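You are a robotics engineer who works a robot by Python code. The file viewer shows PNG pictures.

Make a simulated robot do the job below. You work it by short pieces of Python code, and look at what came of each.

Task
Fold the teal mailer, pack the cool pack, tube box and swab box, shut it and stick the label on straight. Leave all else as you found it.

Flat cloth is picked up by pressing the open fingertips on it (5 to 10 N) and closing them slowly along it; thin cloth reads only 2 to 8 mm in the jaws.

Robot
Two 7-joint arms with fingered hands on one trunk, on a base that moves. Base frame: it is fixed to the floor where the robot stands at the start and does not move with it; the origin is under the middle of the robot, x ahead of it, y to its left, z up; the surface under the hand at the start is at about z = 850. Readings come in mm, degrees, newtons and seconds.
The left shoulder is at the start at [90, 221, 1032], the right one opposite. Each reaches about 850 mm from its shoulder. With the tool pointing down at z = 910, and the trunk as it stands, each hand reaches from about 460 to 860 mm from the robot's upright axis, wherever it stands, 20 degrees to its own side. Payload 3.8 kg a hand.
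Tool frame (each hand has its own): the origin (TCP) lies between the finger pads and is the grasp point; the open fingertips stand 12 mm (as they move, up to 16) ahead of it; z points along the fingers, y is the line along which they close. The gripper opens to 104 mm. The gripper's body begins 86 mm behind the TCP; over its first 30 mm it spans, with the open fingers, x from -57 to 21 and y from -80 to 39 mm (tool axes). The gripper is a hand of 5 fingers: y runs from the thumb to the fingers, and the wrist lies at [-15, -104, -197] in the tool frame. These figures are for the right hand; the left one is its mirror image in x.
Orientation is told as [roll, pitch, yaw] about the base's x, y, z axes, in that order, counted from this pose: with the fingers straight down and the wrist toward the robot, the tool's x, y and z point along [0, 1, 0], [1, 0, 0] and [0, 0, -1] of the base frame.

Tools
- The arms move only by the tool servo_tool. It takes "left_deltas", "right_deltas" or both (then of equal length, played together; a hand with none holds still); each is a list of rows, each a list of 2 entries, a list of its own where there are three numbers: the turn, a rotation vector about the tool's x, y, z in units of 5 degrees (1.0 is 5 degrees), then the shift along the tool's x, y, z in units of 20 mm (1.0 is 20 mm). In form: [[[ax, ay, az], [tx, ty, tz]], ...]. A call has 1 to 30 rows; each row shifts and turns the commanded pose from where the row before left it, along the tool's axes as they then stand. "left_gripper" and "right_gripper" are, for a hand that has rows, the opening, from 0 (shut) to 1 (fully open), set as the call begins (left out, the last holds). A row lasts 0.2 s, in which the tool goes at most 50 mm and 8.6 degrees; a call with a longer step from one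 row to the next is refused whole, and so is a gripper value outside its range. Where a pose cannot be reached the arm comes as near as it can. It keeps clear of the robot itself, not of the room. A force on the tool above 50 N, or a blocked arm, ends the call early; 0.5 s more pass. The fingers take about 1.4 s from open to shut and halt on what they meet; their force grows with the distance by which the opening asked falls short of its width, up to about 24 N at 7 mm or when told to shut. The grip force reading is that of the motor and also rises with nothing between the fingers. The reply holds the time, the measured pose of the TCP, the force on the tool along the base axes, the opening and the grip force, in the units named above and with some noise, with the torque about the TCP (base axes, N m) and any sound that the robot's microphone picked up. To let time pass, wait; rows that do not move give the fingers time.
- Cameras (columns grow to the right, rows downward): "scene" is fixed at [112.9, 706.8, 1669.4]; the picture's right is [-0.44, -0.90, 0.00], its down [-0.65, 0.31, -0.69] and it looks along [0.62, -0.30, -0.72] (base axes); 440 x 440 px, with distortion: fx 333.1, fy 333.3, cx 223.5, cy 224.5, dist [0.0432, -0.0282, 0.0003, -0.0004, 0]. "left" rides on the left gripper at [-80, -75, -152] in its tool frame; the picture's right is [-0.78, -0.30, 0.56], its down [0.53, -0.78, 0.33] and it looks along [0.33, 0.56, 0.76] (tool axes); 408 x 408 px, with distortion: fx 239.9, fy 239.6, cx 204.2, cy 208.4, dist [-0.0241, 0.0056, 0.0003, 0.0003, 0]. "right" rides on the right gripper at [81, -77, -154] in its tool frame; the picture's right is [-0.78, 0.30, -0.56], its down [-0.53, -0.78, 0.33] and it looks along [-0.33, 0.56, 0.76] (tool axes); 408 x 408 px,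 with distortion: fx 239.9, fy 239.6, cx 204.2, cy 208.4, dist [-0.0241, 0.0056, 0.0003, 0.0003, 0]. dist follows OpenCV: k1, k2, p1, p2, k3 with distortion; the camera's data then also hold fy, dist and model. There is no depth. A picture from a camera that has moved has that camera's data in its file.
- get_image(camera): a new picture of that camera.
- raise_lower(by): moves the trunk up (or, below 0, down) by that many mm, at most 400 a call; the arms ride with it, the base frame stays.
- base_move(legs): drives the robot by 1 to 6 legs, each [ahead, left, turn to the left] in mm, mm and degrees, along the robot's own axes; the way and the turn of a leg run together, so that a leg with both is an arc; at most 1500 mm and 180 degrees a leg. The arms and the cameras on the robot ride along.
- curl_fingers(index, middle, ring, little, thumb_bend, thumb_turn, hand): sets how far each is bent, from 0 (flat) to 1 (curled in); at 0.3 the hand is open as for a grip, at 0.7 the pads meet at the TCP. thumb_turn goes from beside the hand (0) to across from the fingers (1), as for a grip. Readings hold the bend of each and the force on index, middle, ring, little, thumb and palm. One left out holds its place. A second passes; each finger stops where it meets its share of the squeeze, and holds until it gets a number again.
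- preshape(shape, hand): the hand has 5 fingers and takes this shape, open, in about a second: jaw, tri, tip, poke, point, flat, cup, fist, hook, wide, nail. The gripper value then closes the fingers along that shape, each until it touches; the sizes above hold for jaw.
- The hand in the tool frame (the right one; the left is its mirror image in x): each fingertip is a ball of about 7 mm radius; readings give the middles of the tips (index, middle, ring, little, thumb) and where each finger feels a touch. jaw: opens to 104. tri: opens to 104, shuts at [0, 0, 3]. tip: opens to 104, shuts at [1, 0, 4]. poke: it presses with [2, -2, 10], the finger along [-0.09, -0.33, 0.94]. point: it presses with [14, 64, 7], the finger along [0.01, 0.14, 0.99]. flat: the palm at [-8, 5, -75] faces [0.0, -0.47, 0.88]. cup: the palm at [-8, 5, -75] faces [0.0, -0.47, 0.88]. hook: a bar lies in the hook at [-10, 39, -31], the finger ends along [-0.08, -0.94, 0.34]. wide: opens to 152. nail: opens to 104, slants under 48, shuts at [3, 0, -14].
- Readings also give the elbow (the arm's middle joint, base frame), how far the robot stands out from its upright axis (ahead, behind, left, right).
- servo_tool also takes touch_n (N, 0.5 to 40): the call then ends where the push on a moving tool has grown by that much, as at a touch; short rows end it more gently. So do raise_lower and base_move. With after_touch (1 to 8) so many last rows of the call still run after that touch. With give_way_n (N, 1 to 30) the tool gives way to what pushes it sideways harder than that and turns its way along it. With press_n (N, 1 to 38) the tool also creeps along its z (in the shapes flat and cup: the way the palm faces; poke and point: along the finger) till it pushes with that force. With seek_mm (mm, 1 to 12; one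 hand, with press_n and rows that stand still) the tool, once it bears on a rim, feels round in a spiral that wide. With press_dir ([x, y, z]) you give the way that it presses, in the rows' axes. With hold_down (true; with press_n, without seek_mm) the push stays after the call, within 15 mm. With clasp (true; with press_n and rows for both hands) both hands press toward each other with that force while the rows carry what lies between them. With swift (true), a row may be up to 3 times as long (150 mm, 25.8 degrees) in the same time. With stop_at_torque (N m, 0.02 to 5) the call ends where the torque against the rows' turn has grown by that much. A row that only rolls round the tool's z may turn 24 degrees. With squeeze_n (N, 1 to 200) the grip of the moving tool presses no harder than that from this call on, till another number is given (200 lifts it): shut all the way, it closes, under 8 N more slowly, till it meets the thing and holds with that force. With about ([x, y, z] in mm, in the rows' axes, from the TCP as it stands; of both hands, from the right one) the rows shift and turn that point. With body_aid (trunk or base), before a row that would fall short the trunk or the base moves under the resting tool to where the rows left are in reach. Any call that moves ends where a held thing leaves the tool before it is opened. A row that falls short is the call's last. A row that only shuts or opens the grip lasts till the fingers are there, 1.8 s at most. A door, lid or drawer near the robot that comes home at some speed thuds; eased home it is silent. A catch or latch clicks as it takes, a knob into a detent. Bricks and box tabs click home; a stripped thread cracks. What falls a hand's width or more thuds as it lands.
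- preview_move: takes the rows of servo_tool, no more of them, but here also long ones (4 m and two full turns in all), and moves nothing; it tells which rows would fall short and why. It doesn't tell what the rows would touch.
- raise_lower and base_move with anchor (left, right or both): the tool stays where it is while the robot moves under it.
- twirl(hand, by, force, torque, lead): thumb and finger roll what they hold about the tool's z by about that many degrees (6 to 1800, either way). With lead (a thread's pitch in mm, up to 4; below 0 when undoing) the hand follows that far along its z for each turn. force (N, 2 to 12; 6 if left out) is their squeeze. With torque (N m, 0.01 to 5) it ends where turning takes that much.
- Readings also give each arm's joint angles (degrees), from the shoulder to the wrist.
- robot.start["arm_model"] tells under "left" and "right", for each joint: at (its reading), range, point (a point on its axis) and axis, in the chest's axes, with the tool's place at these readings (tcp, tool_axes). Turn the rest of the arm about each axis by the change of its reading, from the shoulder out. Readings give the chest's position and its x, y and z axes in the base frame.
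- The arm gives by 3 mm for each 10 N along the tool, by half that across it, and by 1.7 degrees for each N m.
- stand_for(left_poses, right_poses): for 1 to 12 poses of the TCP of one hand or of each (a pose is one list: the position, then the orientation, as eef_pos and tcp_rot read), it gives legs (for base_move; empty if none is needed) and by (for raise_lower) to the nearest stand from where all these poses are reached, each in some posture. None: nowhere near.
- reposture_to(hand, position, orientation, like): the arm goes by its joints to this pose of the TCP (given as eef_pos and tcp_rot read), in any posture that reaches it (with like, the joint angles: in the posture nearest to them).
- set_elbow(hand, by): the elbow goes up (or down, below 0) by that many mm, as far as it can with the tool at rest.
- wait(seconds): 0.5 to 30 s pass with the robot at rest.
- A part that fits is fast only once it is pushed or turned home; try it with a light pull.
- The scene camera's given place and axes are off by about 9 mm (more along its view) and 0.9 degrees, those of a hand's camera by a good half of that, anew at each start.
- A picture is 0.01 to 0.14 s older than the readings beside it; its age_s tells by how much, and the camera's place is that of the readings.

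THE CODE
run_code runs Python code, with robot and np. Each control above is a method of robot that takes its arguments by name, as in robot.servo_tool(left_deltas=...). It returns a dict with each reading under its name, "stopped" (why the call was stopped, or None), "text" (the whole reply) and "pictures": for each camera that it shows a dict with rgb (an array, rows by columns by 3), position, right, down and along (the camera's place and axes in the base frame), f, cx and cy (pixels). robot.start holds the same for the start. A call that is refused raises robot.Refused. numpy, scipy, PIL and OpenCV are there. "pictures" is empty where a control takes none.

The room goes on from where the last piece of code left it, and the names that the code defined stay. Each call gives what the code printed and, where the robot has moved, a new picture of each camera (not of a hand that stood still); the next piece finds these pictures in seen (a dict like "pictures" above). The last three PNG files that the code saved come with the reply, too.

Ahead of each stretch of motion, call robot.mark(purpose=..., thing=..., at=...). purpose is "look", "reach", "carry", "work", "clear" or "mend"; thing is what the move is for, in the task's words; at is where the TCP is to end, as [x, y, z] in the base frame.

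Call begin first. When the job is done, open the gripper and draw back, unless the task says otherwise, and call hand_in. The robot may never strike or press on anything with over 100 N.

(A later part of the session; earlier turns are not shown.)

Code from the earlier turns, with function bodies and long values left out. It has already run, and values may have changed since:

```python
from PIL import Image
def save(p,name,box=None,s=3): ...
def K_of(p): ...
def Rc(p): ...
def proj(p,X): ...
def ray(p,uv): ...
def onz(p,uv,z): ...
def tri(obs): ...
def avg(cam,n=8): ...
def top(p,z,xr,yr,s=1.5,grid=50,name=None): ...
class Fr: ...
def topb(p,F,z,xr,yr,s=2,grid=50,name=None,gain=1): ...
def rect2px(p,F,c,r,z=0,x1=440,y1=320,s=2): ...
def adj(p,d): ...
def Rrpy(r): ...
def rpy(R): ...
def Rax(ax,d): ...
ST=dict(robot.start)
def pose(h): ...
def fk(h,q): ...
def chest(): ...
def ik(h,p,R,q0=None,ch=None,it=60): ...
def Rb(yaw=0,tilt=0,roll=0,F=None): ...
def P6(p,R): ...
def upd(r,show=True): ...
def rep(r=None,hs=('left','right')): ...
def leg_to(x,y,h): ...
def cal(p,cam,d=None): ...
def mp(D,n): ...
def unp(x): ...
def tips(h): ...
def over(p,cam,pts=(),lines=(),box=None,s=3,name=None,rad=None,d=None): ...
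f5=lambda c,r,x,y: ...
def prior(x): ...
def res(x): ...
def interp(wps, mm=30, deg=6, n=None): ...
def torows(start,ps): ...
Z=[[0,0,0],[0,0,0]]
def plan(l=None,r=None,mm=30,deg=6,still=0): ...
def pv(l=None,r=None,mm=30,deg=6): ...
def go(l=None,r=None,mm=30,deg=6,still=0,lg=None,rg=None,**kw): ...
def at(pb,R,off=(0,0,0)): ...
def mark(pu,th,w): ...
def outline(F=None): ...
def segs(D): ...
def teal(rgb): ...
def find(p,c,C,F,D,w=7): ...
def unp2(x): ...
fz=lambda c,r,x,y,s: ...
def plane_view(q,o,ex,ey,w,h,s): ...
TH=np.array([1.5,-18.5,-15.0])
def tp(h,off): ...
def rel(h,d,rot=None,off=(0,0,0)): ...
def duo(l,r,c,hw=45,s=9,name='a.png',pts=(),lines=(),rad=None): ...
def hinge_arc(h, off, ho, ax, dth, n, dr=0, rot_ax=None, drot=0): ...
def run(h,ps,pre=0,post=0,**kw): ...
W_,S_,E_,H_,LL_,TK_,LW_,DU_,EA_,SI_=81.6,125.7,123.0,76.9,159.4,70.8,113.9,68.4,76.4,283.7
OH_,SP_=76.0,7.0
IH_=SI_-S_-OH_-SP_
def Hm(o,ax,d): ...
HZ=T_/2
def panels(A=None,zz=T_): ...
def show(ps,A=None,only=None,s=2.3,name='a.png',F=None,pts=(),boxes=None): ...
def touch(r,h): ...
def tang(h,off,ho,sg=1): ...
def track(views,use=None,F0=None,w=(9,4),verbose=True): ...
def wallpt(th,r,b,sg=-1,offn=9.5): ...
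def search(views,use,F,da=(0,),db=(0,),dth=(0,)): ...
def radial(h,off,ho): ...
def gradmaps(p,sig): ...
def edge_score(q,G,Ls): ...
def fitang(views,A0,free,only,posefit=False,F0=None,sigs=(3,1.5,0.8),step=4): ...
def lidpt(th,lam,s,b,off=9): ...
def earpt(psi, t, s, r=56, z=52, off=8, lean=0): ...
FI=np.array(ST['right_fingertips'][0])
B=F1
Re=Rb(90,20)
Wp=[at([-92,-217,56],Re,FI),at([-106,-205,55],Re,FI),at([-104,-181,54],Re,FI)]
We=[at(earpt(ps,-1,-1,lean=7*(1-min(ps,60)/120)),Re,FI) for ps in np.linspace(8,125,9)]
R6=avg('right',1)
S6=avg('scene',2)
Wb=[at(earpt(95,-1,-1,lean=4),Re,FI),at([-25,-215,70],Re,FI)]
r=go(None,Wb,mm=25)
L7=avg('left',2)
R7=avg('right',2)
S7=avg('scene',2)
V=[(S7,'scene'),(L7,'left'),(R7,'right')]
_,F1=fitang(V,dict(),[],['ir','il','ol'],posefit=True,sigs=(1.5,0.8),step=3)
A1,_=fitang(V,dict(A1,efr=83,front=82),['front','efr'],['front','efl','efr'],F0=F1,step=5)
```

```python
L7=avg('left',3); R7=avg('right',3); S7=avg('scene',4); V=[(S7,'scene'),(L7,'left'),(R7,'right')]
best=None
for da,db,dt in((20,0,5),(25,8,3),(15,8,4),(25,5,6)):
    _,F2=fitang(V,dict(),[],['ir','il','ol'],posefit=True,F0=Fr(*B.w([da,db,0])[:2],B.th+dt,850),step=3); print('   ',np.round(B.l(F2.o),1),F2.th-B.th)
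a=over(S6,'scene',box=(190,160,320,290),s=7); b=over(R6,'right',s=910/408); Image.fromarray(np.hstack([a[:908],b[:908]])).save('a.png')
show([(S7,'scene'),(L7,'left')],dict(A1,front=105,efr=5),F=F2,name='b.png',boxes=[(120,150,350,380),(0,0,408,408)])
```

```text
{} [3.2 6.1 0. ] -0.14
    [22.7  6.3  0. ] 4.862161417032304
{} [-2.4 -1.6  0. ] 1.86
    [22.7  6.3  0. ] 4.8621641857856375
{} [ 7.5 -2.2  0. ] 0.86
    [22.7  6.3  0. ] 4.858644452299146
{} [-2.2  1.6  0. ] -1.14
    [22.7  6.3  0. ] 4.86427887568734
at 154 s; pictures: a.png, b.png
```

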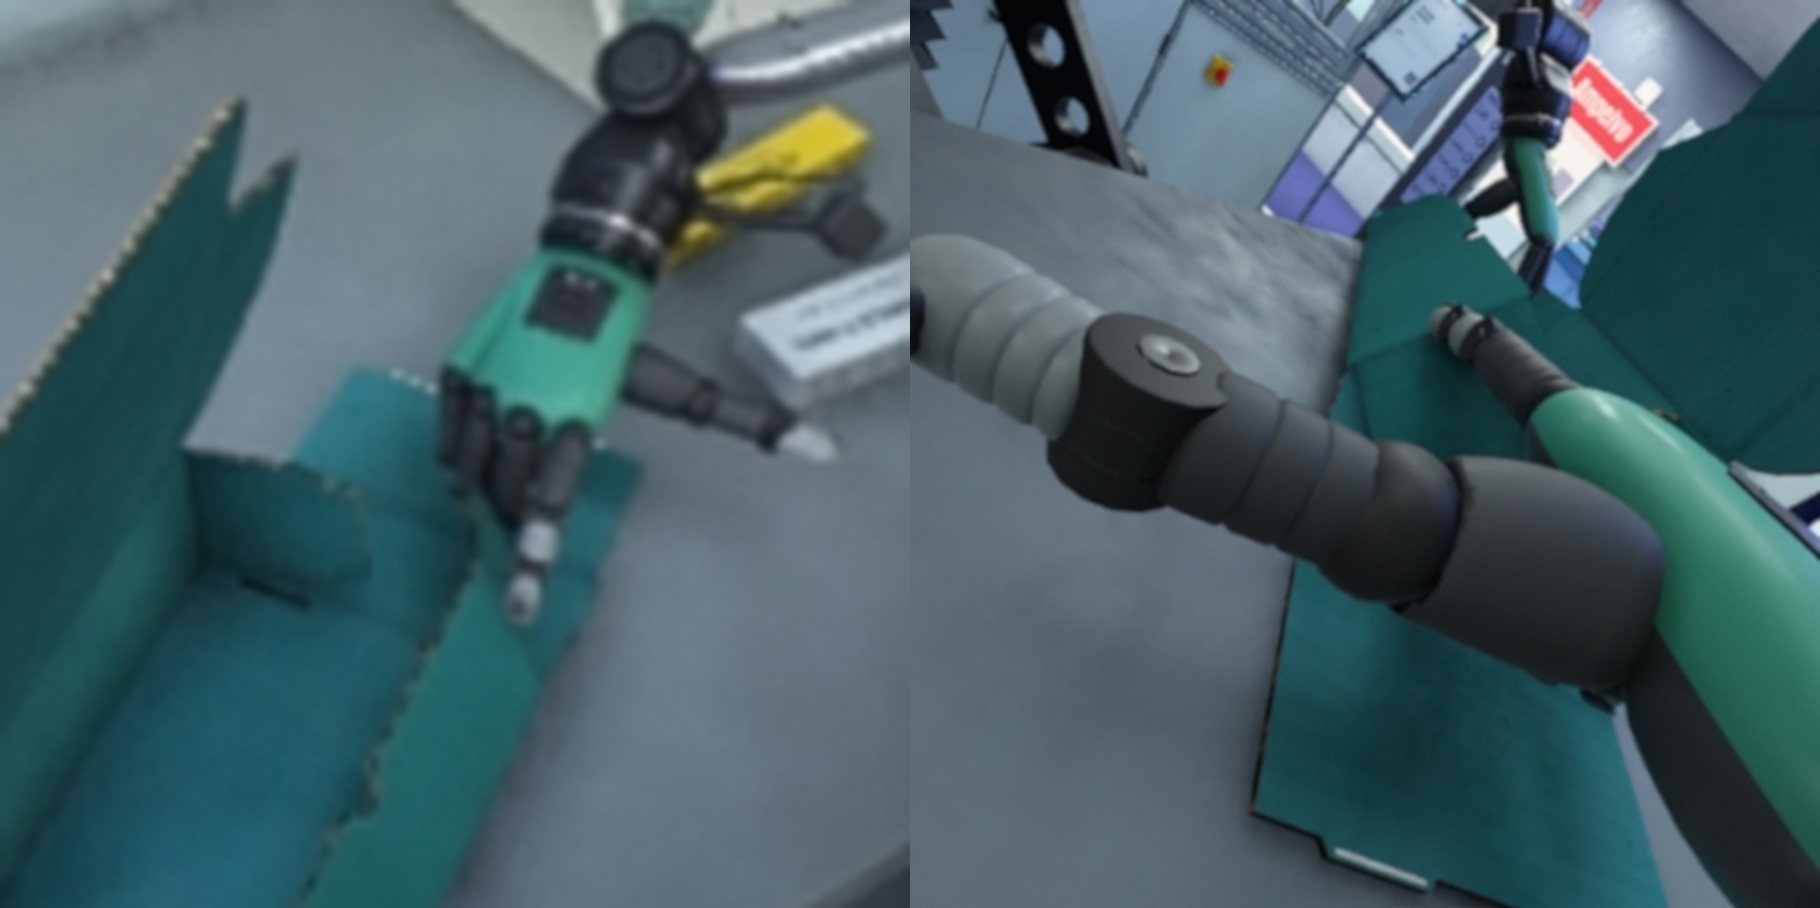

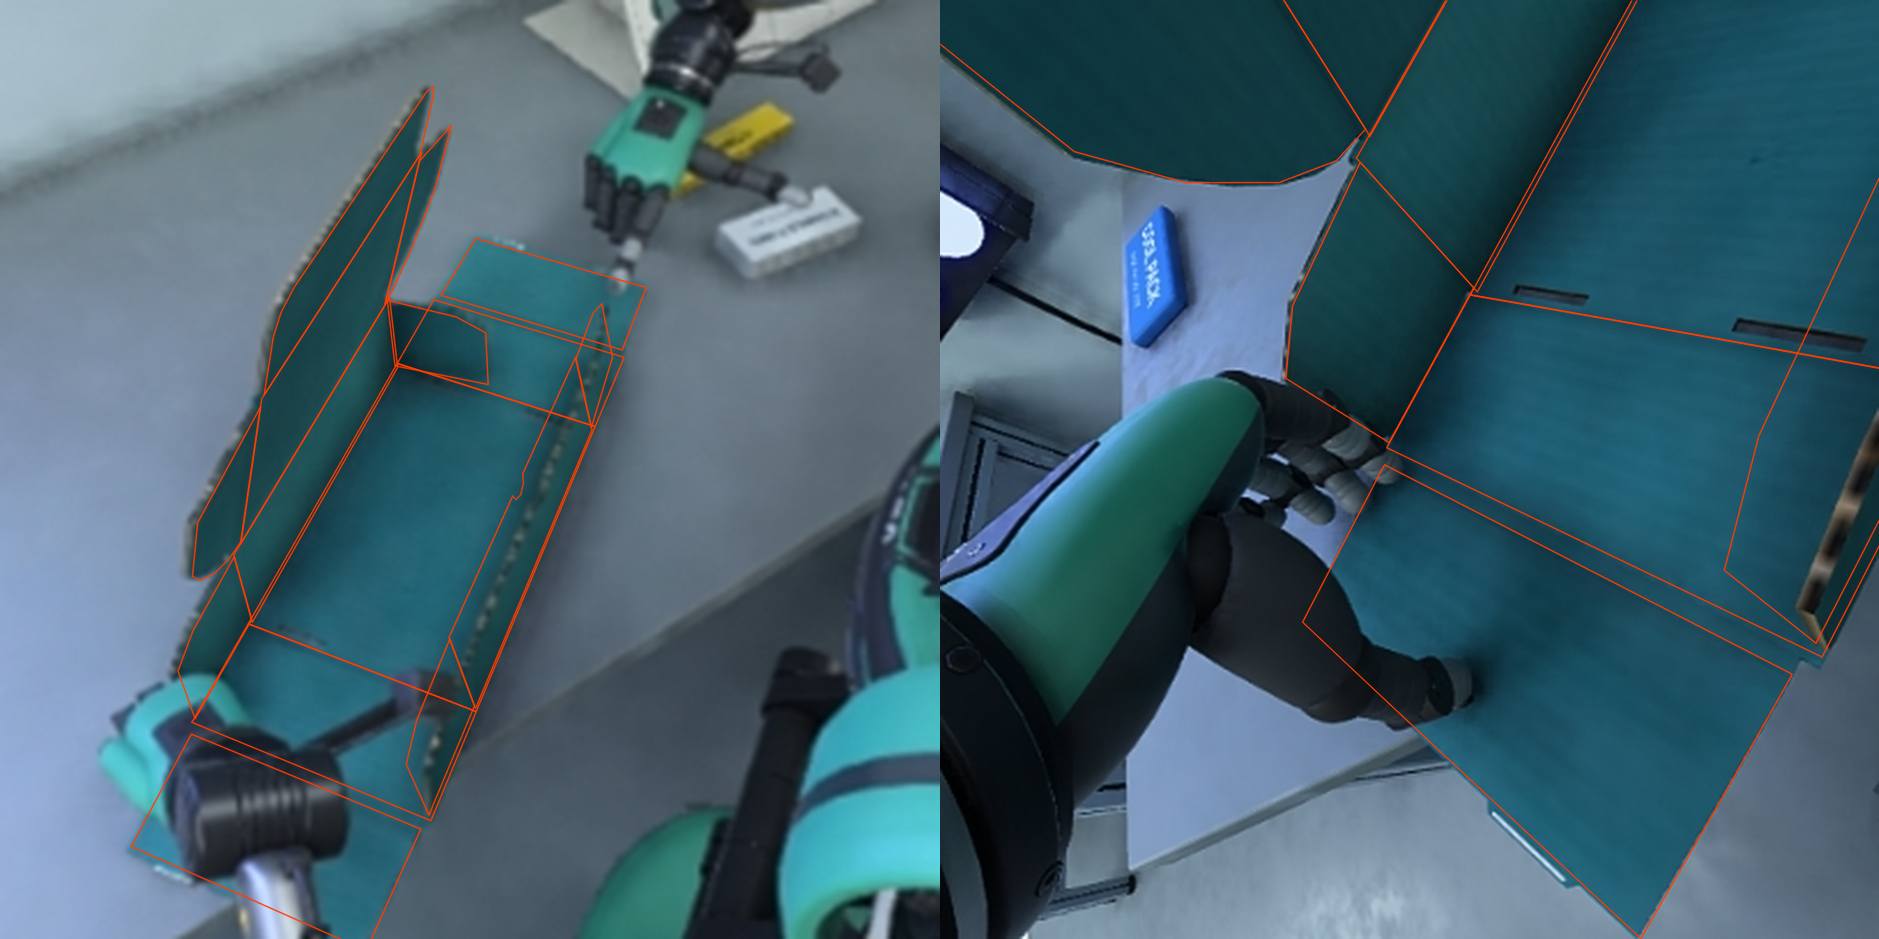

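```python
B=F2; rep()
wl=[rel('left',[-8,8,32]),at([-5,215,42],Rb(-62,0)),at([-8,150,40],Rb(-86,0)),at([0,62,36],Rb(-88,0)),at([20,58,26],Rb(-88,0))]
wr=[at([-70,-232,70],Rb(75,5),FI),at([-108,-215,40],Rb(55,-12),FI),at([-100,-188,20],Rb(55,-12),FI)]
mark('mend','teal mailer',wr[-1]); pv(wl,wr)
r=go(wl,wr,mm=22,deg=6,lg=0.7)
r=upd(robot.servo_tool(left_deltas=[Z]*7,press_n=18,hold_down=True)); print(np.round(B.l(tips('left'))),tp('right',FI))
L7=avg('left',2); R7=avg('right',2); S7=avg('scene',3); V=[(S7,'scene'),(L7,'left'),(R7,'right')]
_,F1=fitang(V,dict(),[],['ir','il','ol','or'],posefit=True,sigs=(1.5,0.8),step=3)
A1,_=fitang(V,dict(A1,ebr=83,back=84,lid=13),['back','lid','ebr'],['back','lid','tuck','dl','dr','ebl','ebr'],F0=F1,step=5)
A1,_=fitang(V,dict(A1,efr=5,front=91),['front','efr'],['front','efl','efr'],F0=F1,step=5)
show([(S7,'scene'),(L7,'left')],A1,F=F1,name='b.png',boxes=[(120,150,350,380),(0,0,408,408)]); show([(R7,'right')],A1,F=F1,name='a.png')
```

```text
l t154.1 B [ 36.5 240.8  13.7] rpy [  0.3  -0.1 -34. ] F [-0.3 -2.6 26.6] w 72.2 ff [4.3, 9.6, 0.0, 0.0, 12.6, 0.0] elb z 1060.3
r t154.1 B [ -63.3 -294.8   15.5] rpy [  0.5 -17.9  83.9] F [-0.2  0.6  0.4] w 158.5 ff [0.1, 0.0, 0.0, 0.0, 0.0, 0.1] elb z 1172.3
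every row is in reach
left fingertips at the last pose, as now bent (base frame): [[624.0, 460.0, 856.0], [634.0, 475.0, 857.0], [648.0, 485.0, 859.0], [659.0, 494.0, 872.0], [567.0, 527.0, 858.0]]
right fingertips at the last pose, as now bent (base frame): [[675.0, 234.0, 869.0], [708.0, 137.0, 916.0], [724.0, 137.0, 922.0], [741.0, 138.0, 927.0], [594.0, 106.0, 956.0]]
  | left joints allow a turn about the tool's z of: [160.0, -110.0]
  | right joints allow a turn about the tool's z of: [20.0, -180.0]
l t158.6 B [16.3 60.  15.8] rpy [ -0.8   0.  -88.8] F [-2.6  1.8  7.7] w 72.8 ff [0.0, 7.7, 0.0, 0.1, 0.0, 0.0] elb z 995.9
r t158.6 B [-149.2 -275.7   14.6] rpy [ 0.1 12.3 55.4] F [0.5 1.2 0.3] w 158.6 ff [0.0, 0.1, 0.0, 0.0, 0.0, 0.0] elb z 1337.9
  err left [ -3.7   2.  -10.2] 1.1
  err right [-1.8  0.9 -0.7] 0.5
  | left_mean force: [-3.58, -1.08, 16.48]
  | left_still pressing with: 18
  | right_mean force: [-0.06, -0.18, 0.04]
  | left joints allow a turn about the tool's z of: [160.0, -110.0]
l t160.5 B [15.5 59.8 14.4] rpy [ -0.4  -0.3 -88.6] F [-2.4  3.  19. ] w 70.8 ff [0.3, 15.7, 0.0, 0.1, 3.0, 0.0] elb z 995.3
r t160.5 B [-149.8 -275.6   14.8] rpy [ 0.1 12.4 55.4] F [ 0.3 -0.6  0.4] w 158.6 ff [0.0, 0.0, 0.0, 0.0, 0.0, 0.0] elb z 1337.9
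[[ 11.  17.  11.]
 [ 27.  17.  11.]
 [ 44.  16.  13.]
 [ 59.  16.  28.]
 [ 14. 103.  11.]] [-102.95716165 -186.63813653   18.78679377]
{} [ 1.3 -1.2  0. ] 0.05
{'back': 84.8, 'lid': 14.1, 'ebr': 82.6} [0. 0. 0.] 0.0
{'front': 94.4, 'efr': 3.2} [0. 0. 0.] 0.0
at 160 s; pictures: scene, right, left, b.png, a.png
```

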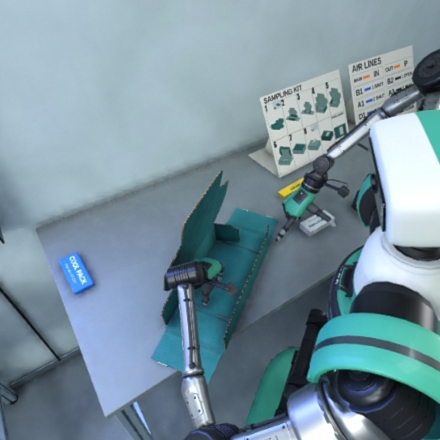

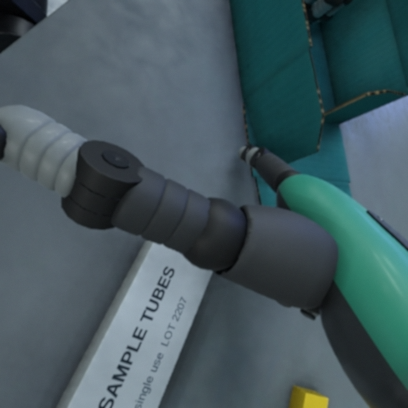

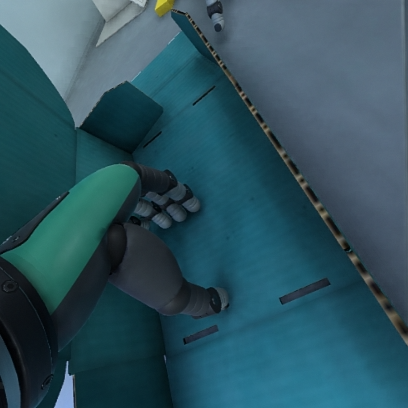

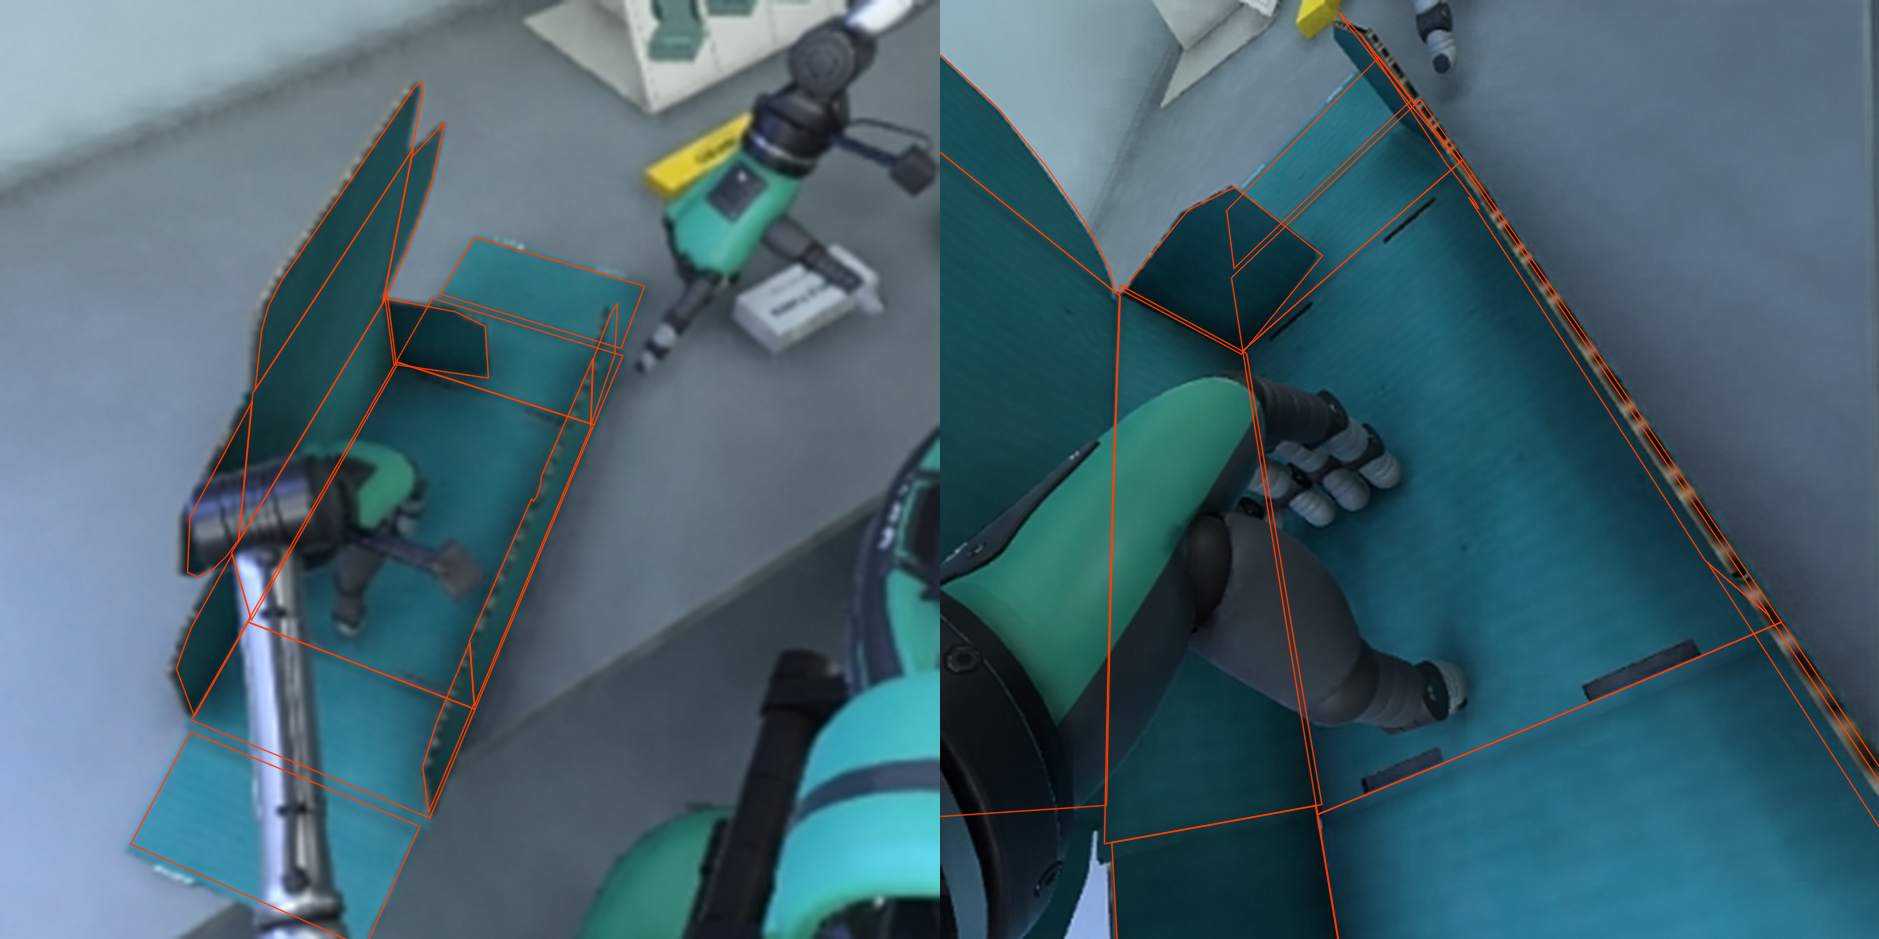

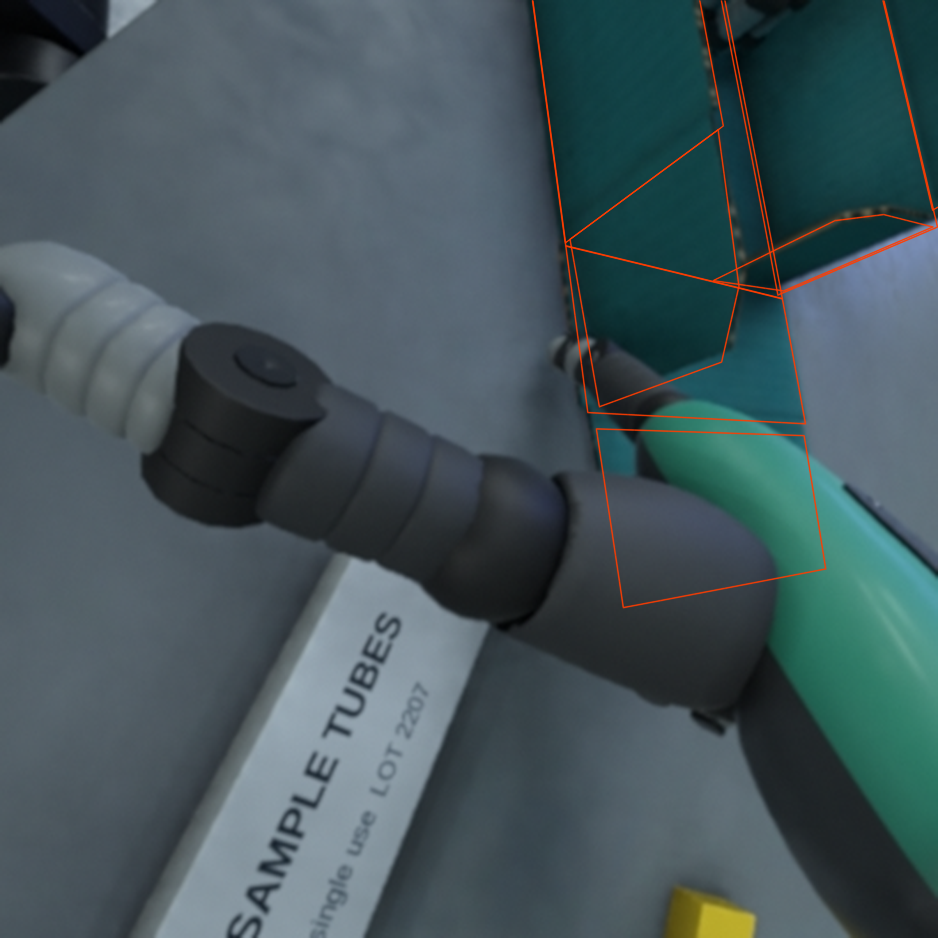

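```python
B=F1
We=[at(earpt(ps,-1,-1,r=63,z=20),Rb(55+35*min(ps,100)/100,-12),FI) for ps in np.linspace(5,125,11)]
mark('work','teal mailer',We[-1]); pv(None,We)
r=go(None,We[:4],mm=12,touch_n=5); print(touch(r,'right'))
L6=avg('left',1)
if not r['stopped']:
    r=go(None,We[4:],mm=12,touch_n=5,still=3); print(touch(r,'right'))
L7=avg('left',1); R7=avg('right',1)
show([(L6,'left'),(L7,'left')],dict(A1,front=91,efr=123),name='b.png',boxes=[(60,0,260,200)]*2,only=['efr','front'])
```

```text
every row is in reach
right fingertips at the last pose, as now bent (base frame): [[672.0, 355.0, 871.0], [755.0, 294.0, 916.0], [768.0, 303.0, 922.0], [782.0, 314.0, 927.0], [679.0, 203.0, 956.0]]
  | left_still pressing with: 18
  | right joints allow a turn about the tool's z of: [40.0, -160.0]
l t164.1 B [14.9 59.1 14.4] rpy [ -0.5  -0.2 -88.4] F [-0.   0.4 18. ] w 70.1 ff [4.3, 7.4, 0.1, 0.1, 6.0, 0.1] elb z 995.9
r t164.1 B [ -69.7 -273.2   18.6] rpy [ 0.  11.9 68.9] F [-0.4 -0.9  0.7] w 157.9 ff [1.1, 0.0, 0.0, 0.0, 0.0, 0.1] elb z 1276.3
  err right [0.6 0.2 3.3] 0.4
['right_touch: [[8.7, 103.9, -23.1], -, -, -, -]']
  | left_mean force: [-0.45, 0.16, 17.52]
  | left_still pressing with: 18
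  | right_mean force: [0.32, -0.48, -0.31]
  | right joints allow a turn about the tool's z of: [40.0, -90.0]
l t169.3 B [15.  59.2 14.3] rpy [ -0.5  -0.2 -88.4] F [ 0.1  0.1 17.8] w 70.2 ff [4.4, 8.0, 0.0, 0.0, 5.4, 0.1] elb z 995.9
r t169.3 B [ -13.7 -192.5   13.7] rpy [-0.1 11.9 89.9] F [ 0.6 -0.5  0.8] w 158.4 ff [0.6, 0.0, 0.0, 0.0, 0.0, 0.0] elb z 1265.6
  err right [-0.3  0.7 -1.6] 0.1
['right_touch: [[16.3, 102.9, -22.9], -, -, -, -]']
at 169 s; pictures: scene, right, b.png
```

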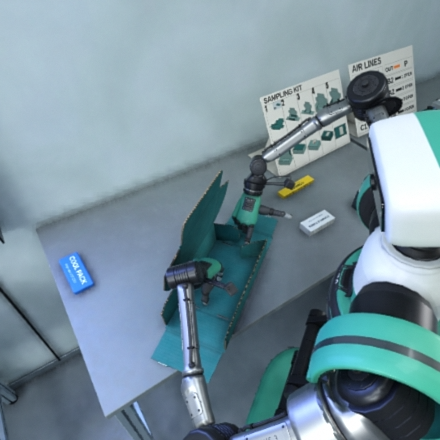

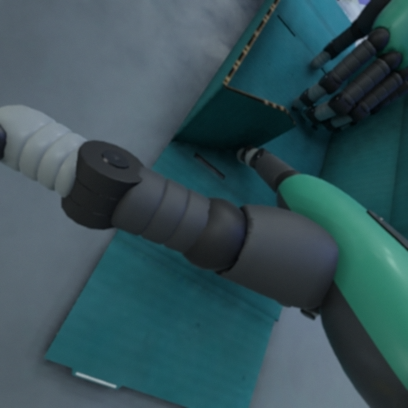

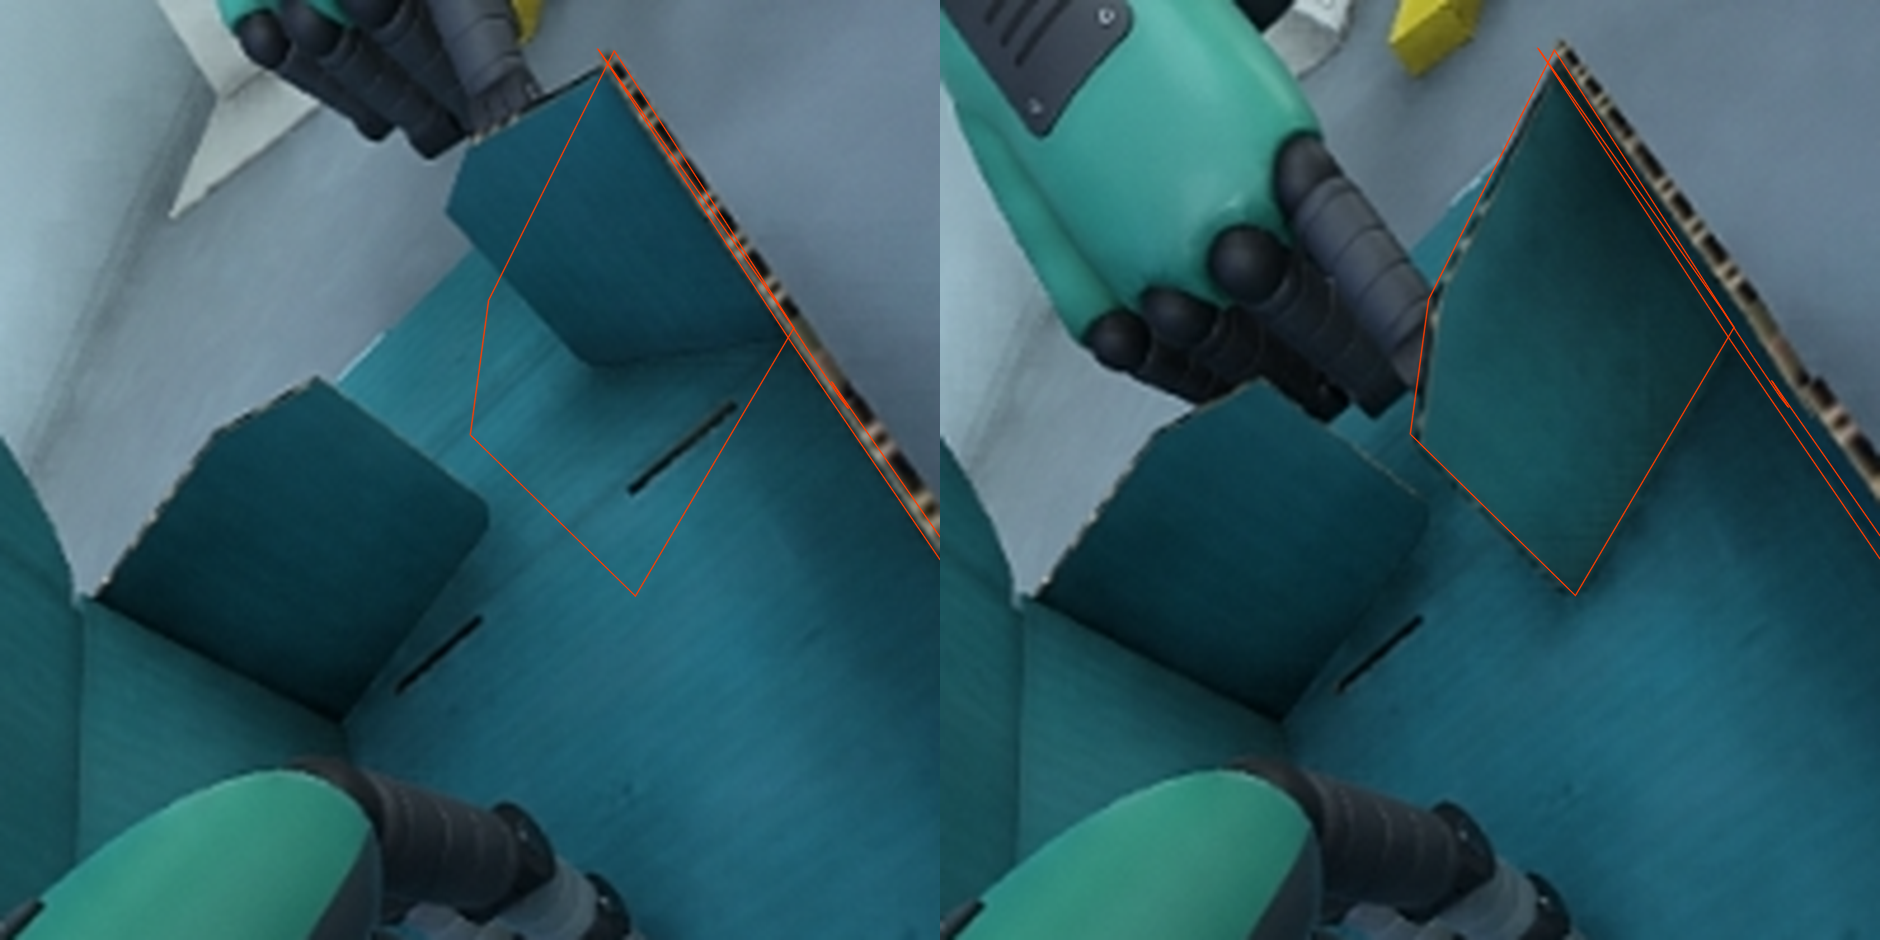

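```python
Wb=[at(earpt(100,-1,-1,r=63,z=22),Rb(90,-12),FI),at([-20,-165,35],Rb(90,-8),FI),at([0,-282,40],Rb(90,0))]
mark('reach','teal mailer',at([0,-297,9],Rb(90,0),TH))
r=go(None,Wb,mm=25)
r=upd(robot.preshape(shape='nail',hand='right'),False)
r=go(None,[at([0,-298,35],Rb(90,0),TH)],mm=8,rg=0.25,still=3)
r=upd(robot.curl_fingers(index=0.95,hand='right'),False); print(ST['right_fingertips'])
L7=avg('left',2); R7=avg('right',2); S7=avg('scene',3); V=[(S7,'scene'),(L7,'left'),(R7,'right')]
_,F1=fitang(V,dict(),[],['ir','il','ol','or'],posefit=True,sigs=(1.5,0.8),step=3)
A1,_=fitang(V,dict(A1,ebr=83,back=84,lid=13),['back','lid','ebr'],['back','lid','tuck','dl','dr','ebl','ebr'],F0=F1,step=5)
A1,_=fitang(V,dict(A1,efr=85,front=89),['front','efr'],['front','efl','efr'],F0=F1,step=5)
show([(L7,'left'),(R7,'right')],A1,F=F1,name='b.png',boxes=[(40,0,290,250),(0,0,408,408)])
```

```text
| left_still pressing with: 18
  | right joints allow a turn about the tool's z of: [170.0, -110.0]
l t170.8 B [15.  59.2 14.3] rpy [ -0.5  -0.2 -88.4] F [-0.7  0.7 17.3] w 70.3 ff [3.6, 7.9, 0.0, 0.1, 6.1, 0.0] elb z 995.8
r t170.8 B [   0.4 -283.2   39.2] rpy [ 0.   0.1 90.1] F [-0.3  0.1  1.1] w 158.4 ff [0.0, 0.1, 0.1, 0.0, 0.1, 0.0] elb z 1226.8
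  err right [ 0.4 -1.2 -0.8] 0.2
  | left_mean force: [-0.76, 0.16, 17.46]
  | left_still pressing with: 18
  | right_mean force: [-0.03, 0.01, 0.04]
  | right joints allow a turn about the tool's z of: [30.0, -110.0]
l t173.4 B [15.  59.2 14.3] rpy [ -0.5  -0.2 -88.4] F [ 0.6  0.4 17.3] w 70.3 ff [4.1, 8.1, 0.0, 0.1, 5.3, 0.0] elb z 995.2
r t173.4 B [   2.  -280.5   20.9] rpy [ 0.1  0.1 89.7] F [-0.3  0.7 -0.5] w 28.9 ff [0.0, 0.0, 0.0, 0.0, 0.0, 0.0] elb z 1222.7
  err right [ 0.5 -1.   0.9] 0.3
[[5.6, -6.6, -35.9], [-8.8, -3.8, -46.5], [-25.1, -6.4, -55.3], [-36.0, -9.0, -62.8], [2.6, -23.3, -15.0]]
{} [-2.   1.6  0. ] -0.42
{'back': 83.5, 'lid': 15.4, 'ebr': 84.8} [0. 0. 0.] 0.0
{'front': 92.5, 'efr': 85.5} [0. 0. 0.] 0.0
at 175 s; pictures: scene, right, b.png
```

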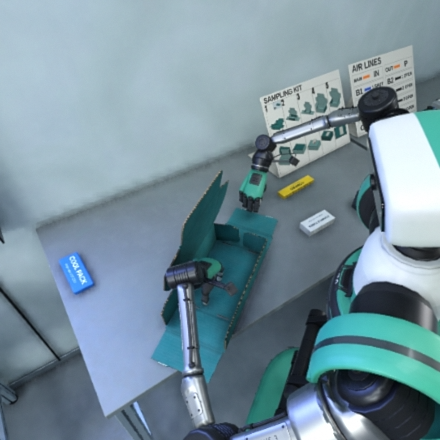

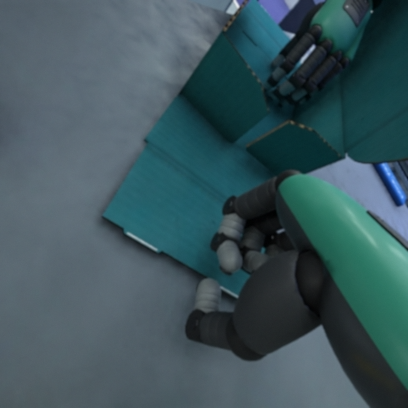

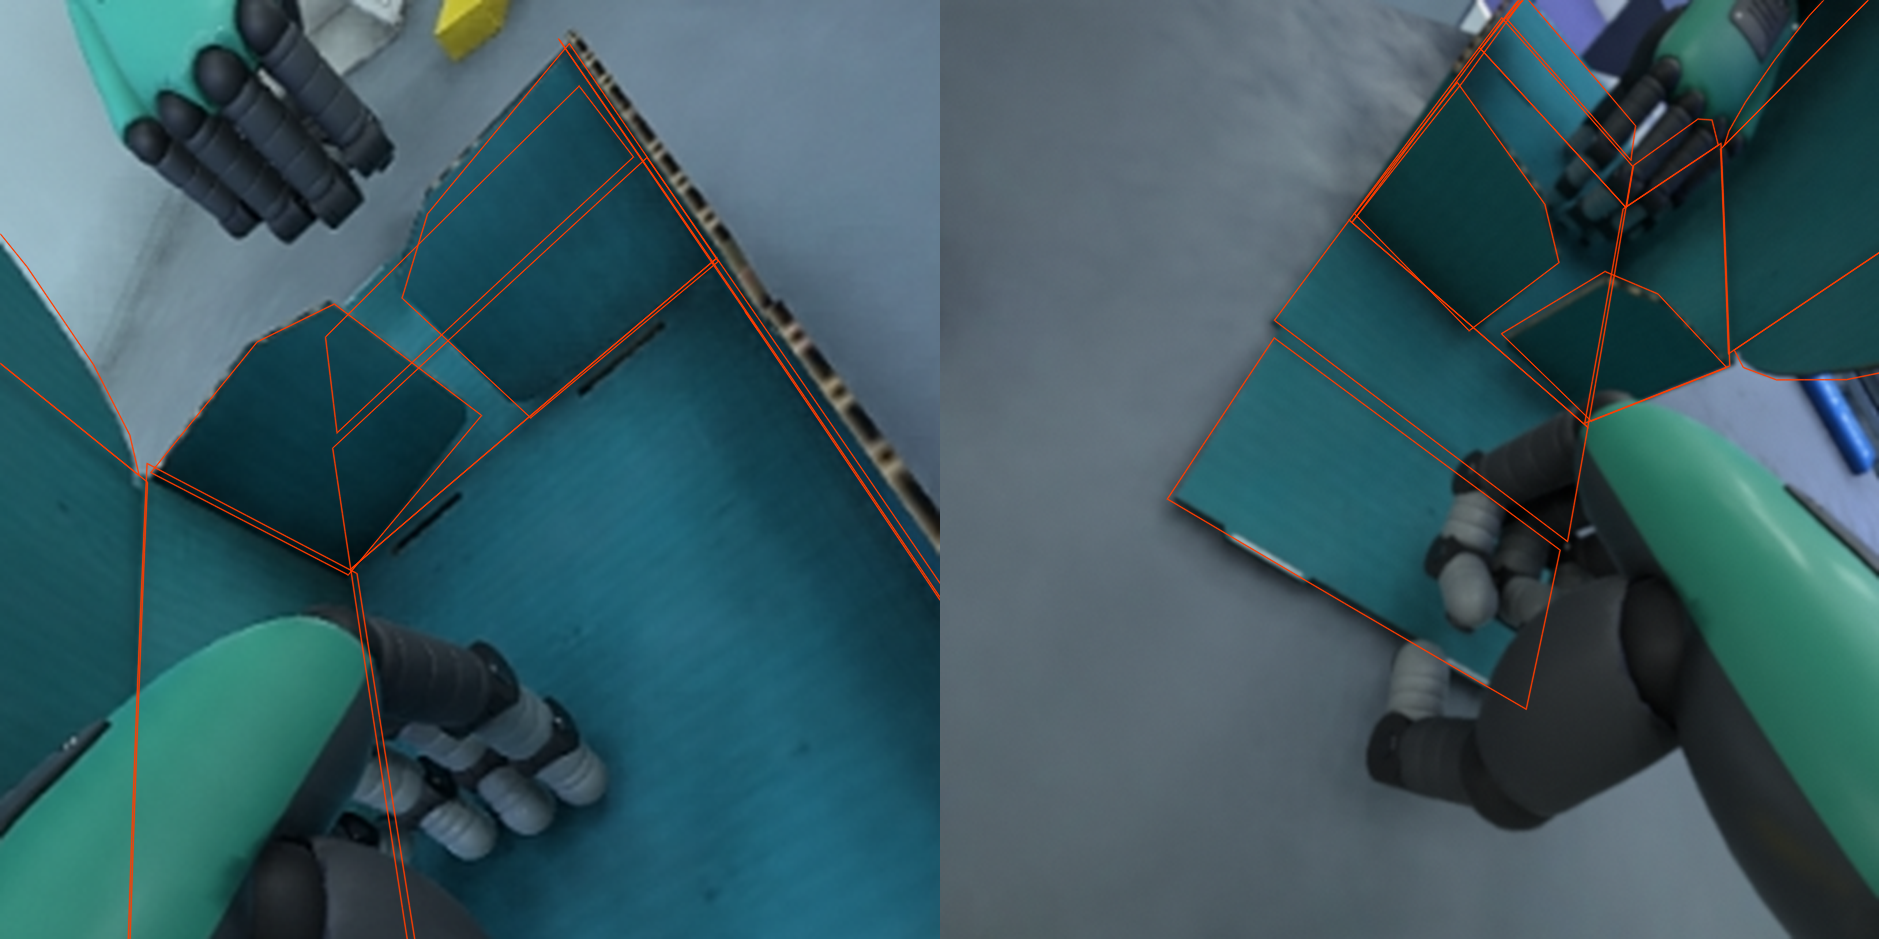

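```python
B=Fr(*((B.o+F1.o)/2)[:2],(B.th+F1.th)/2,850)
TH=np.array([2,-20.5,-15.0])
w=at([0,-296,12],Rb(96,0),TH); mark('reach','teal mailer',w)
r=go(None,[w],mm=12); c=tp('right',TH); print(c)
r=go(None,[rel('right',[0,0,3-c[2]])],mm=2,touch_n=2.5); c=tp('right',TH); print(c,touch(r,'right'),ST['right_fingertips'][4])
mark('work','teal mailer',rel('right',[0,12,0]))
dd=-283.5-c[1]
ps=[rel('right',[0,d,-0.6]) for d in np.linspace(2,dd,7)]
r=run('right',ps,post=2); print(tp('right',TH),ST['right_fingertips'][4])
```

```text
| left_still pressing with: 18
  | right joints allow a turn about the tool's z of: [80.0, -100.0]
l t175.7 B [15.8 58.5 14.3] rpy [ -0.5  -0.2 -88.2] F [-0.5  0.7 16.8] w 70.3 ff [4.1, 8.2, 0.0, 0.0, 5.1, 0.0] elb z 995.2
r t175.7 B [   0.4 -271.7   -2.3] rpy [ 0.  0. 96.] F [ 0.8  0.8 -0.4] w 20.7 ff [0.1, 0.0, 0.0, 0.0, 0.0, 0.0] elb z 1219.1
  err right [0.6 3.7 0.7] 0.0
[   0.59535068 -292.34091963   12.7       ]
STOPPED: stopped in row 4 (right hand): the force on the tool changed by as much as was asked; the commanded pose now lies on the row's line, as far along as the tool got
  | left_still pressing with: 18
  | right joints allow a turn about the tool's z of: [220.0, -100.0]
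  | stopped in row 4 (right hand): the force on the tool changed by as much as was asked; the commanded pose now lies on the row's line, as far along as the tool got
l t177.0 B [15.8 58.5 14.3] rpy [ -0.5  -0.2 -88.2] F [-1.   0.9 17.2] w 70.3 ff [3.9, 8.2, 0.1, 0.0, 5.4, 0.0] elb z 994.5
r t177.0 B [-1.00e-01 -2.73e+02 -7.60e+00] rpy [ 0.  0. 96.] F [-0.5 -0.4 -0.3] w 20.7 ff [0.0, 0.0, 0.1, 0.0, 0.0, 0.0] elb z 1217.1
  err right [-0.5 -1.3  4.4] 0.0
[ 1.00427913e-01 -2.93642861e+02  7.40000000e+00] [] [2.3, -23.8, -16.2]
  | left_mean force: [-1.41, 0.51, 17.34]
  | left_still pressing with: 18
  | right_mean force: [2.0, -1.9, 2.51]
  | right joints allow a turn about the tool's z of: [60.0, -100.0]
l t178.9 B [15.8 58.5 14.3] rpy [ -0.5  -0.2 -88.2] F [-1.4  1.  17.6] w 70.3 ff [4.1, 8.1, 0.0, 0.1, 5.2, 0.0] elb z 998.1
r t178.9 B [   1.5 -264.9   -8.3] rpy [-0.1  0.1 95.7] F [ 0.1 -2.6  3.9] w 20.9 ff [0.0, 0.0, 0.1, 0.0, 4.8, 0.0] elb z 1216.1
['left_touch: [[-10.6, 44.5, 11.9], [12.3, 42.3, 10.9], -, -, [-3.7, -47.5, 10.8]]', 'right_touch: [-, -, -, -, [1.7, -20.9, -9.8]]']
[   1.49806734 -285.46242837    6.73224289] [2.5, -22.7, -15.1]
at 179 s; pictures: scene, right
```

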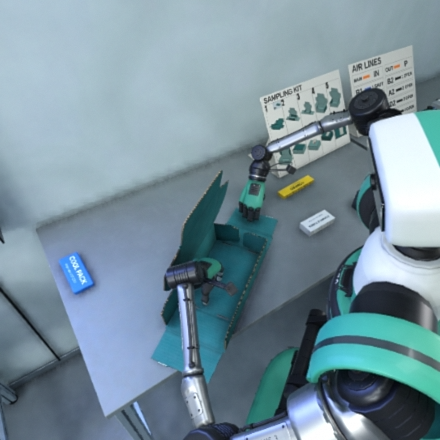

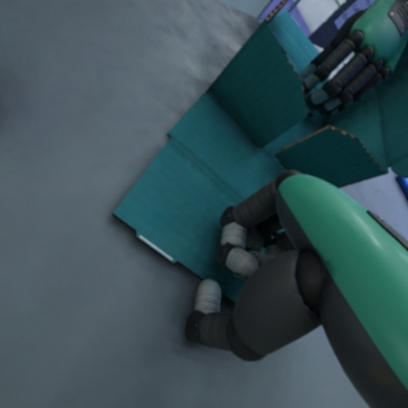

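```python
def tangb(h,off,ho,s):
    c=tp(h,off); F_=B.R.T@np.array(ST.get(h+'_mean force',ST[h+'_ft_force'])); v=np.array([c[1]-ho[1],c[2]-ho[2]]); r=np.linalg.norm(v); e=v/r; f=F_[1:]
    print('pt',np.round(c,1),'ang %.1f r %.1f radial %.1f tang %.1f'%(np.degrees(np.arctan2(v[1],s*v[0])),r,f@e,s*(e[0]*f[1]-e[1]*f[0]))); return f@e
NE=np.array([2.5,-19,-7]); HO=[0,-S_,HZ]
r=run('right',[rel('right',[0,1.5,0]),rel('right',[0,3,0])],post=2); tangb('right',NE,HO,-1); print(ST['right_fingertips'][4])
ps=hinge_arc('right',NE,HO,[-1,0,0],5,4,dr=-0.8,drot=3)
r=run('right',ps,post=2); tangb('right',NE,HO,-1); print(ST['right_fingertips'][4])
```

```text
| left_mean force: [-0.78, 1.25, 17.32]
  | left_still pressing with: 18
  | right_mean force: [3.32, -4.76, 3.94]
  | right joints allow a turn about the tool's z of: [60.0, -110.0]
l t179.8 B [15.8 58.3 14.3] rpy [ -0.5  -0.2 -88.2] F [-0.2  1.1 17.6] w 70.3 ff [4.6, 8.2, 0.0, 0.0, 4.7, 0.0] elb z 996.3
r t179.8 B [   1.  -263.6   -7.4] rpy [-0.1 -0.1 96.1] F [-0.7 -5.4  4.7] w 21.7 ff [0.0, 0.0, 0.0, 0.0, 14.3, 0.1] elb z 1218.4
['left_touch: [[-10.1, 44.1, 12.6], [11.9, 41.9, 11.5], -, -, [-4.1, -47.5, 10.8]]', 'right_touch: [-, -, -, -, [1.8, -20.6, -8.9]]']
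pt [   0.6 -282.7   -0.4] ang -0.7 r 157.1 radial 5.7 tang 4.0
[2.6, -24.0, -14.4]
  | left_mean force: [-1.42, 0.55, 17.34]
  | left_still pressing with: 18
  | right_mean force: [3.9, -3.1, 0.28]
  | right joints allow a turn about the tool's z of: [60.0, -110.0]
l t181.1 B [15.8 58.3 14.3] rpy [ -0.5  -0.2 -88.2] F [-1.   1.4 17.8] w 70.3 ff [4.5, 8.2, 0.0, 0.1, 4.9, 0.0] elb z 996.3
r t181.1 B [  -0.6 -262.8    2.8] rpy [ 0.2  3.  96. ] F [ 0.7 -4.8  0.3] w 22.0 ff [0.0, 0.0, 0.0, 0.0, 9.0, 0.1] elb z 1226.9
['left_touch: [[-10.5, 44.3, 11.8], [12.3, 41.5, 11.1], -, -, [-4.0, -48.2, 11.1]]', 'right_touch: [-, -, -, -, [2.4, -20.1, -9.7]]']
pt [  -1.1 -281.6   10.8] ang 3.4 r 156.1 radial 4.9 tang -0.0
[2.4, -24.5, -14.5]
at 181 s; pictures: scene, right
```

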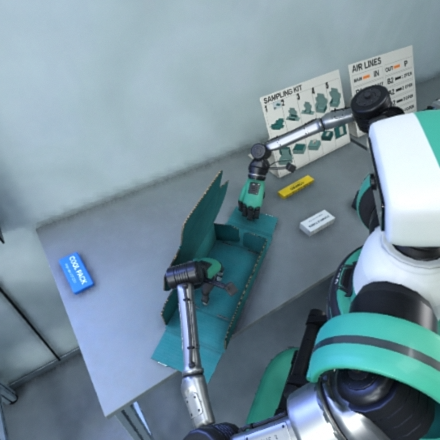

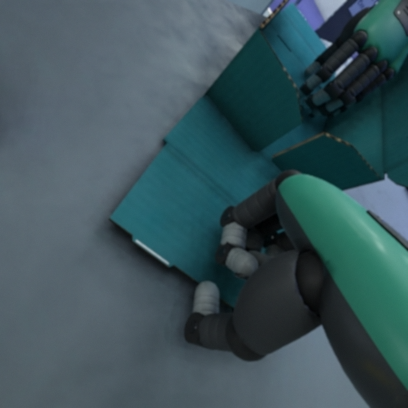

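```python
def chain(o,sg,s,a=0,rin=IH_,off=0):
    # point on the inner wall, rin from the second spine crease; off along its outer normal
    e=lambda d:np.array([0,s*np.cos(np.radians(d)),np.sin(np.radians(d))])
    return np.array([a,s*S_,HZ])+OH_*e(o)+SP_*e(o+sg/2)+rin*e(o+sg)+off*e(o+sg-90)
def seg(h,off,s,pts,yaw,ex):
    out=[]
    for o,sg,tilt in pts:
        c=chain(o,sg,s); v=c-[0,s*S_,HZ]; c=c-v/np.linalg.norm(v)*ex
        out.append(at(c,Rb(yaw,tilt),off))
    return out
ex=2.5
mark('work','teal mailer',at(chain(80,45,-1),Rb(88,-15),NE))
for pts,yaw in (([(6,8,-8),(10,16,-14)],95),([(17,24,-20),(26,30,-24)],93),([(38,35,-25),(52,39,-22)],90),([(66,43,-18),(80,47,-12)],88)):
    Wp=seg('right',NE,-1,pts,yaw,ex)
    r=run('right',interp([pose('right')]+Wp,mm=8,deg=4),post=2); rad=tangb('right',NE,HO,-1); print(ST['right_fingertips'][4])
    if ST['right_finger forces'][4]<0.8: break
    ex+=float(np.clip((2.8-rad)*1.0,-1,2))
L7=avg('left',2); R7=avg('right',2); S7=avg('scene',2)
show([(L7,'left'),(S7,'scene')],dict(A1,or_=80,sr=23,ir=23),name='b.png',boxes=[(0,0,290,290),(150,130,330,310)])
```

```text
| left_mean force: [-0.64, 0.67, 17.73]
  | left_still pressing with: 18
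  | right_mean force: [2.14, -3.57, 1.11]
  | right joints allow a turn about the tool's z of: [50.0, -130.0]
l t182.6 B [15.8 58.3 14.3] rpy [ -0.5  -0.2 -88.2] F [-0.4  1.3 16.8] w 70.3 ff [4.7, 7.8, 0.0, 0.0, 5.0, 0.0] elb z 996.3
r t182.6 B [   0.7 -254.3   36.1] rpy [-0.1 13.8 95. ] F [-0.9 -3.9  0.8] w 22.4 ff [0.0, 0.0, 0.1, 0.0, 6.6, 0.1] elb z 1258.0
['left_touch: [[-10.2, 44.2, 12.0], [11.4, 41.7, 11.4], -, -, [-3.6, -48.0, 10.9]]', 'right_touch: [-, -, -, -, [2.5, -19.1, -8.7]]']
pt [  -0.3 -271.2   47.4] ang 17.5 r 152.6 radial 4.2 tang -0.2
[2.7, -24.4, -13.7]
  | left_mean force: [-0.61, 0.14, 17.33]
  | left_still pressing with: 18
  | right_mean force: [0.56, -1.23, 0.1]
  | right joints allow a turn about the tool's z of: [40.0, -120.0]
l t185.5 B [15.8 58.4 14.3] rpy [ -0.5  -0.2 -88.2] F [-0.4  1.8 16.7] w 70.4 ff [4.4, 7.8, 0.0, 0.1, 5.2, 0.0] elb z 995.4
r t185.5 B [   2.1 -224.9   89.3] rpy [ 0.4 24.  93.1] F [-1.4 -2.9  1.1] w 21.6 ff [0.0, 0.0, 0.1, 0.1, 3.3, 0.0] elb z 1312.7
['left_touch: [[-10.2, 44.2, 12.3], [10.6, 41.7, 11.0], -, -, [-3.7, -47.8, 10.4]]', 'right_touch: [-, -, -, -, [0.7, -18.2, -9.8]]']
pt [   0.4 -239.5  103.4] ang 41.8 r 152.8 radial 1.0 tang -0.8
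[3.2, -24.3, -14.8]
  | left_mean force: [-0.5, 0.02, 17.5]
  | left_still pressing with: 18
  | right_mean force: [0.74, -1.36, 0.8]
  | right joints allow a turn about the tool's z of: [40.0, -90.0]
l t188.0 B [15.8 58.5 14.3] rpy [ -0.5  -0.2 -88.2] F [-0.1  0.8 17.1] w 70.5 ff [4.0, 7.7, 0.0, 0.1, 5.4, 0.1] elb z 995.4
r t188.0 B [   2.8 -156.5  126. ] rpy [ 0.1 22.3 90. ] F [-0.1 -1.9  0.5] w 21.4 ff [0.1, 0.0, 0.0, 0.1, 2.0, 0.0] elb z 1332.3
['left_touch: [[-9.8, 44.0, 11.8], [10.9, 42.4, 10.7], -, -, [-4.1, -48.1, 10.1]]', 'right_touch: [-, -, -, -, [0.0, -17.9, -9.3]]']
pt [   0.3 -171.5  139.7] ang 71.7 r 145.6 radial 1.2 tang -1.2
[1.8, -24.0, -15.4]
  | left_mean force: [-0.93, 0.03, 17.33]
  | left_still pressing with: 18
  | right_mean force: [0.14, -0.27, 0.98]
  | right joints allow a turn about the tool's z of: [30.0, -70.0]
l t190.8 B [15.8 58.5 14.3] rpy [ -0.5  -0.2 -88.2] F [ 0.   0.5 17.2] w 70.6 ff [4.0, 8.5, 0.0, 0.0, 5.1, 0.0] elb z 997.1
r t190.8 B [  3.3 -76.  127.4] rpy [-0.3 11.6 88.1] F [-0.1 -0.4  2.4] w 20.8 ff [0.1, 0.0, 0.0, 0.1, 1.1, 0.0] elb z 1317.4
['left_touch: [[-9.5, 44.7, 11.9], [11.8, 41.2, 11.1], -, -, [-4.1, -48.1, 10.9]]', 'right_touch: [-, -, -, -, [-2.0, -17.1, -7.9]]']
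pt [  0.2 -93.1 138.1] ang 103.4 r 140.4 radial 0.9 tang -0.5
[2.1, -22.8, -15.4]
at 191 s; pictures: scene, right, b.png
```

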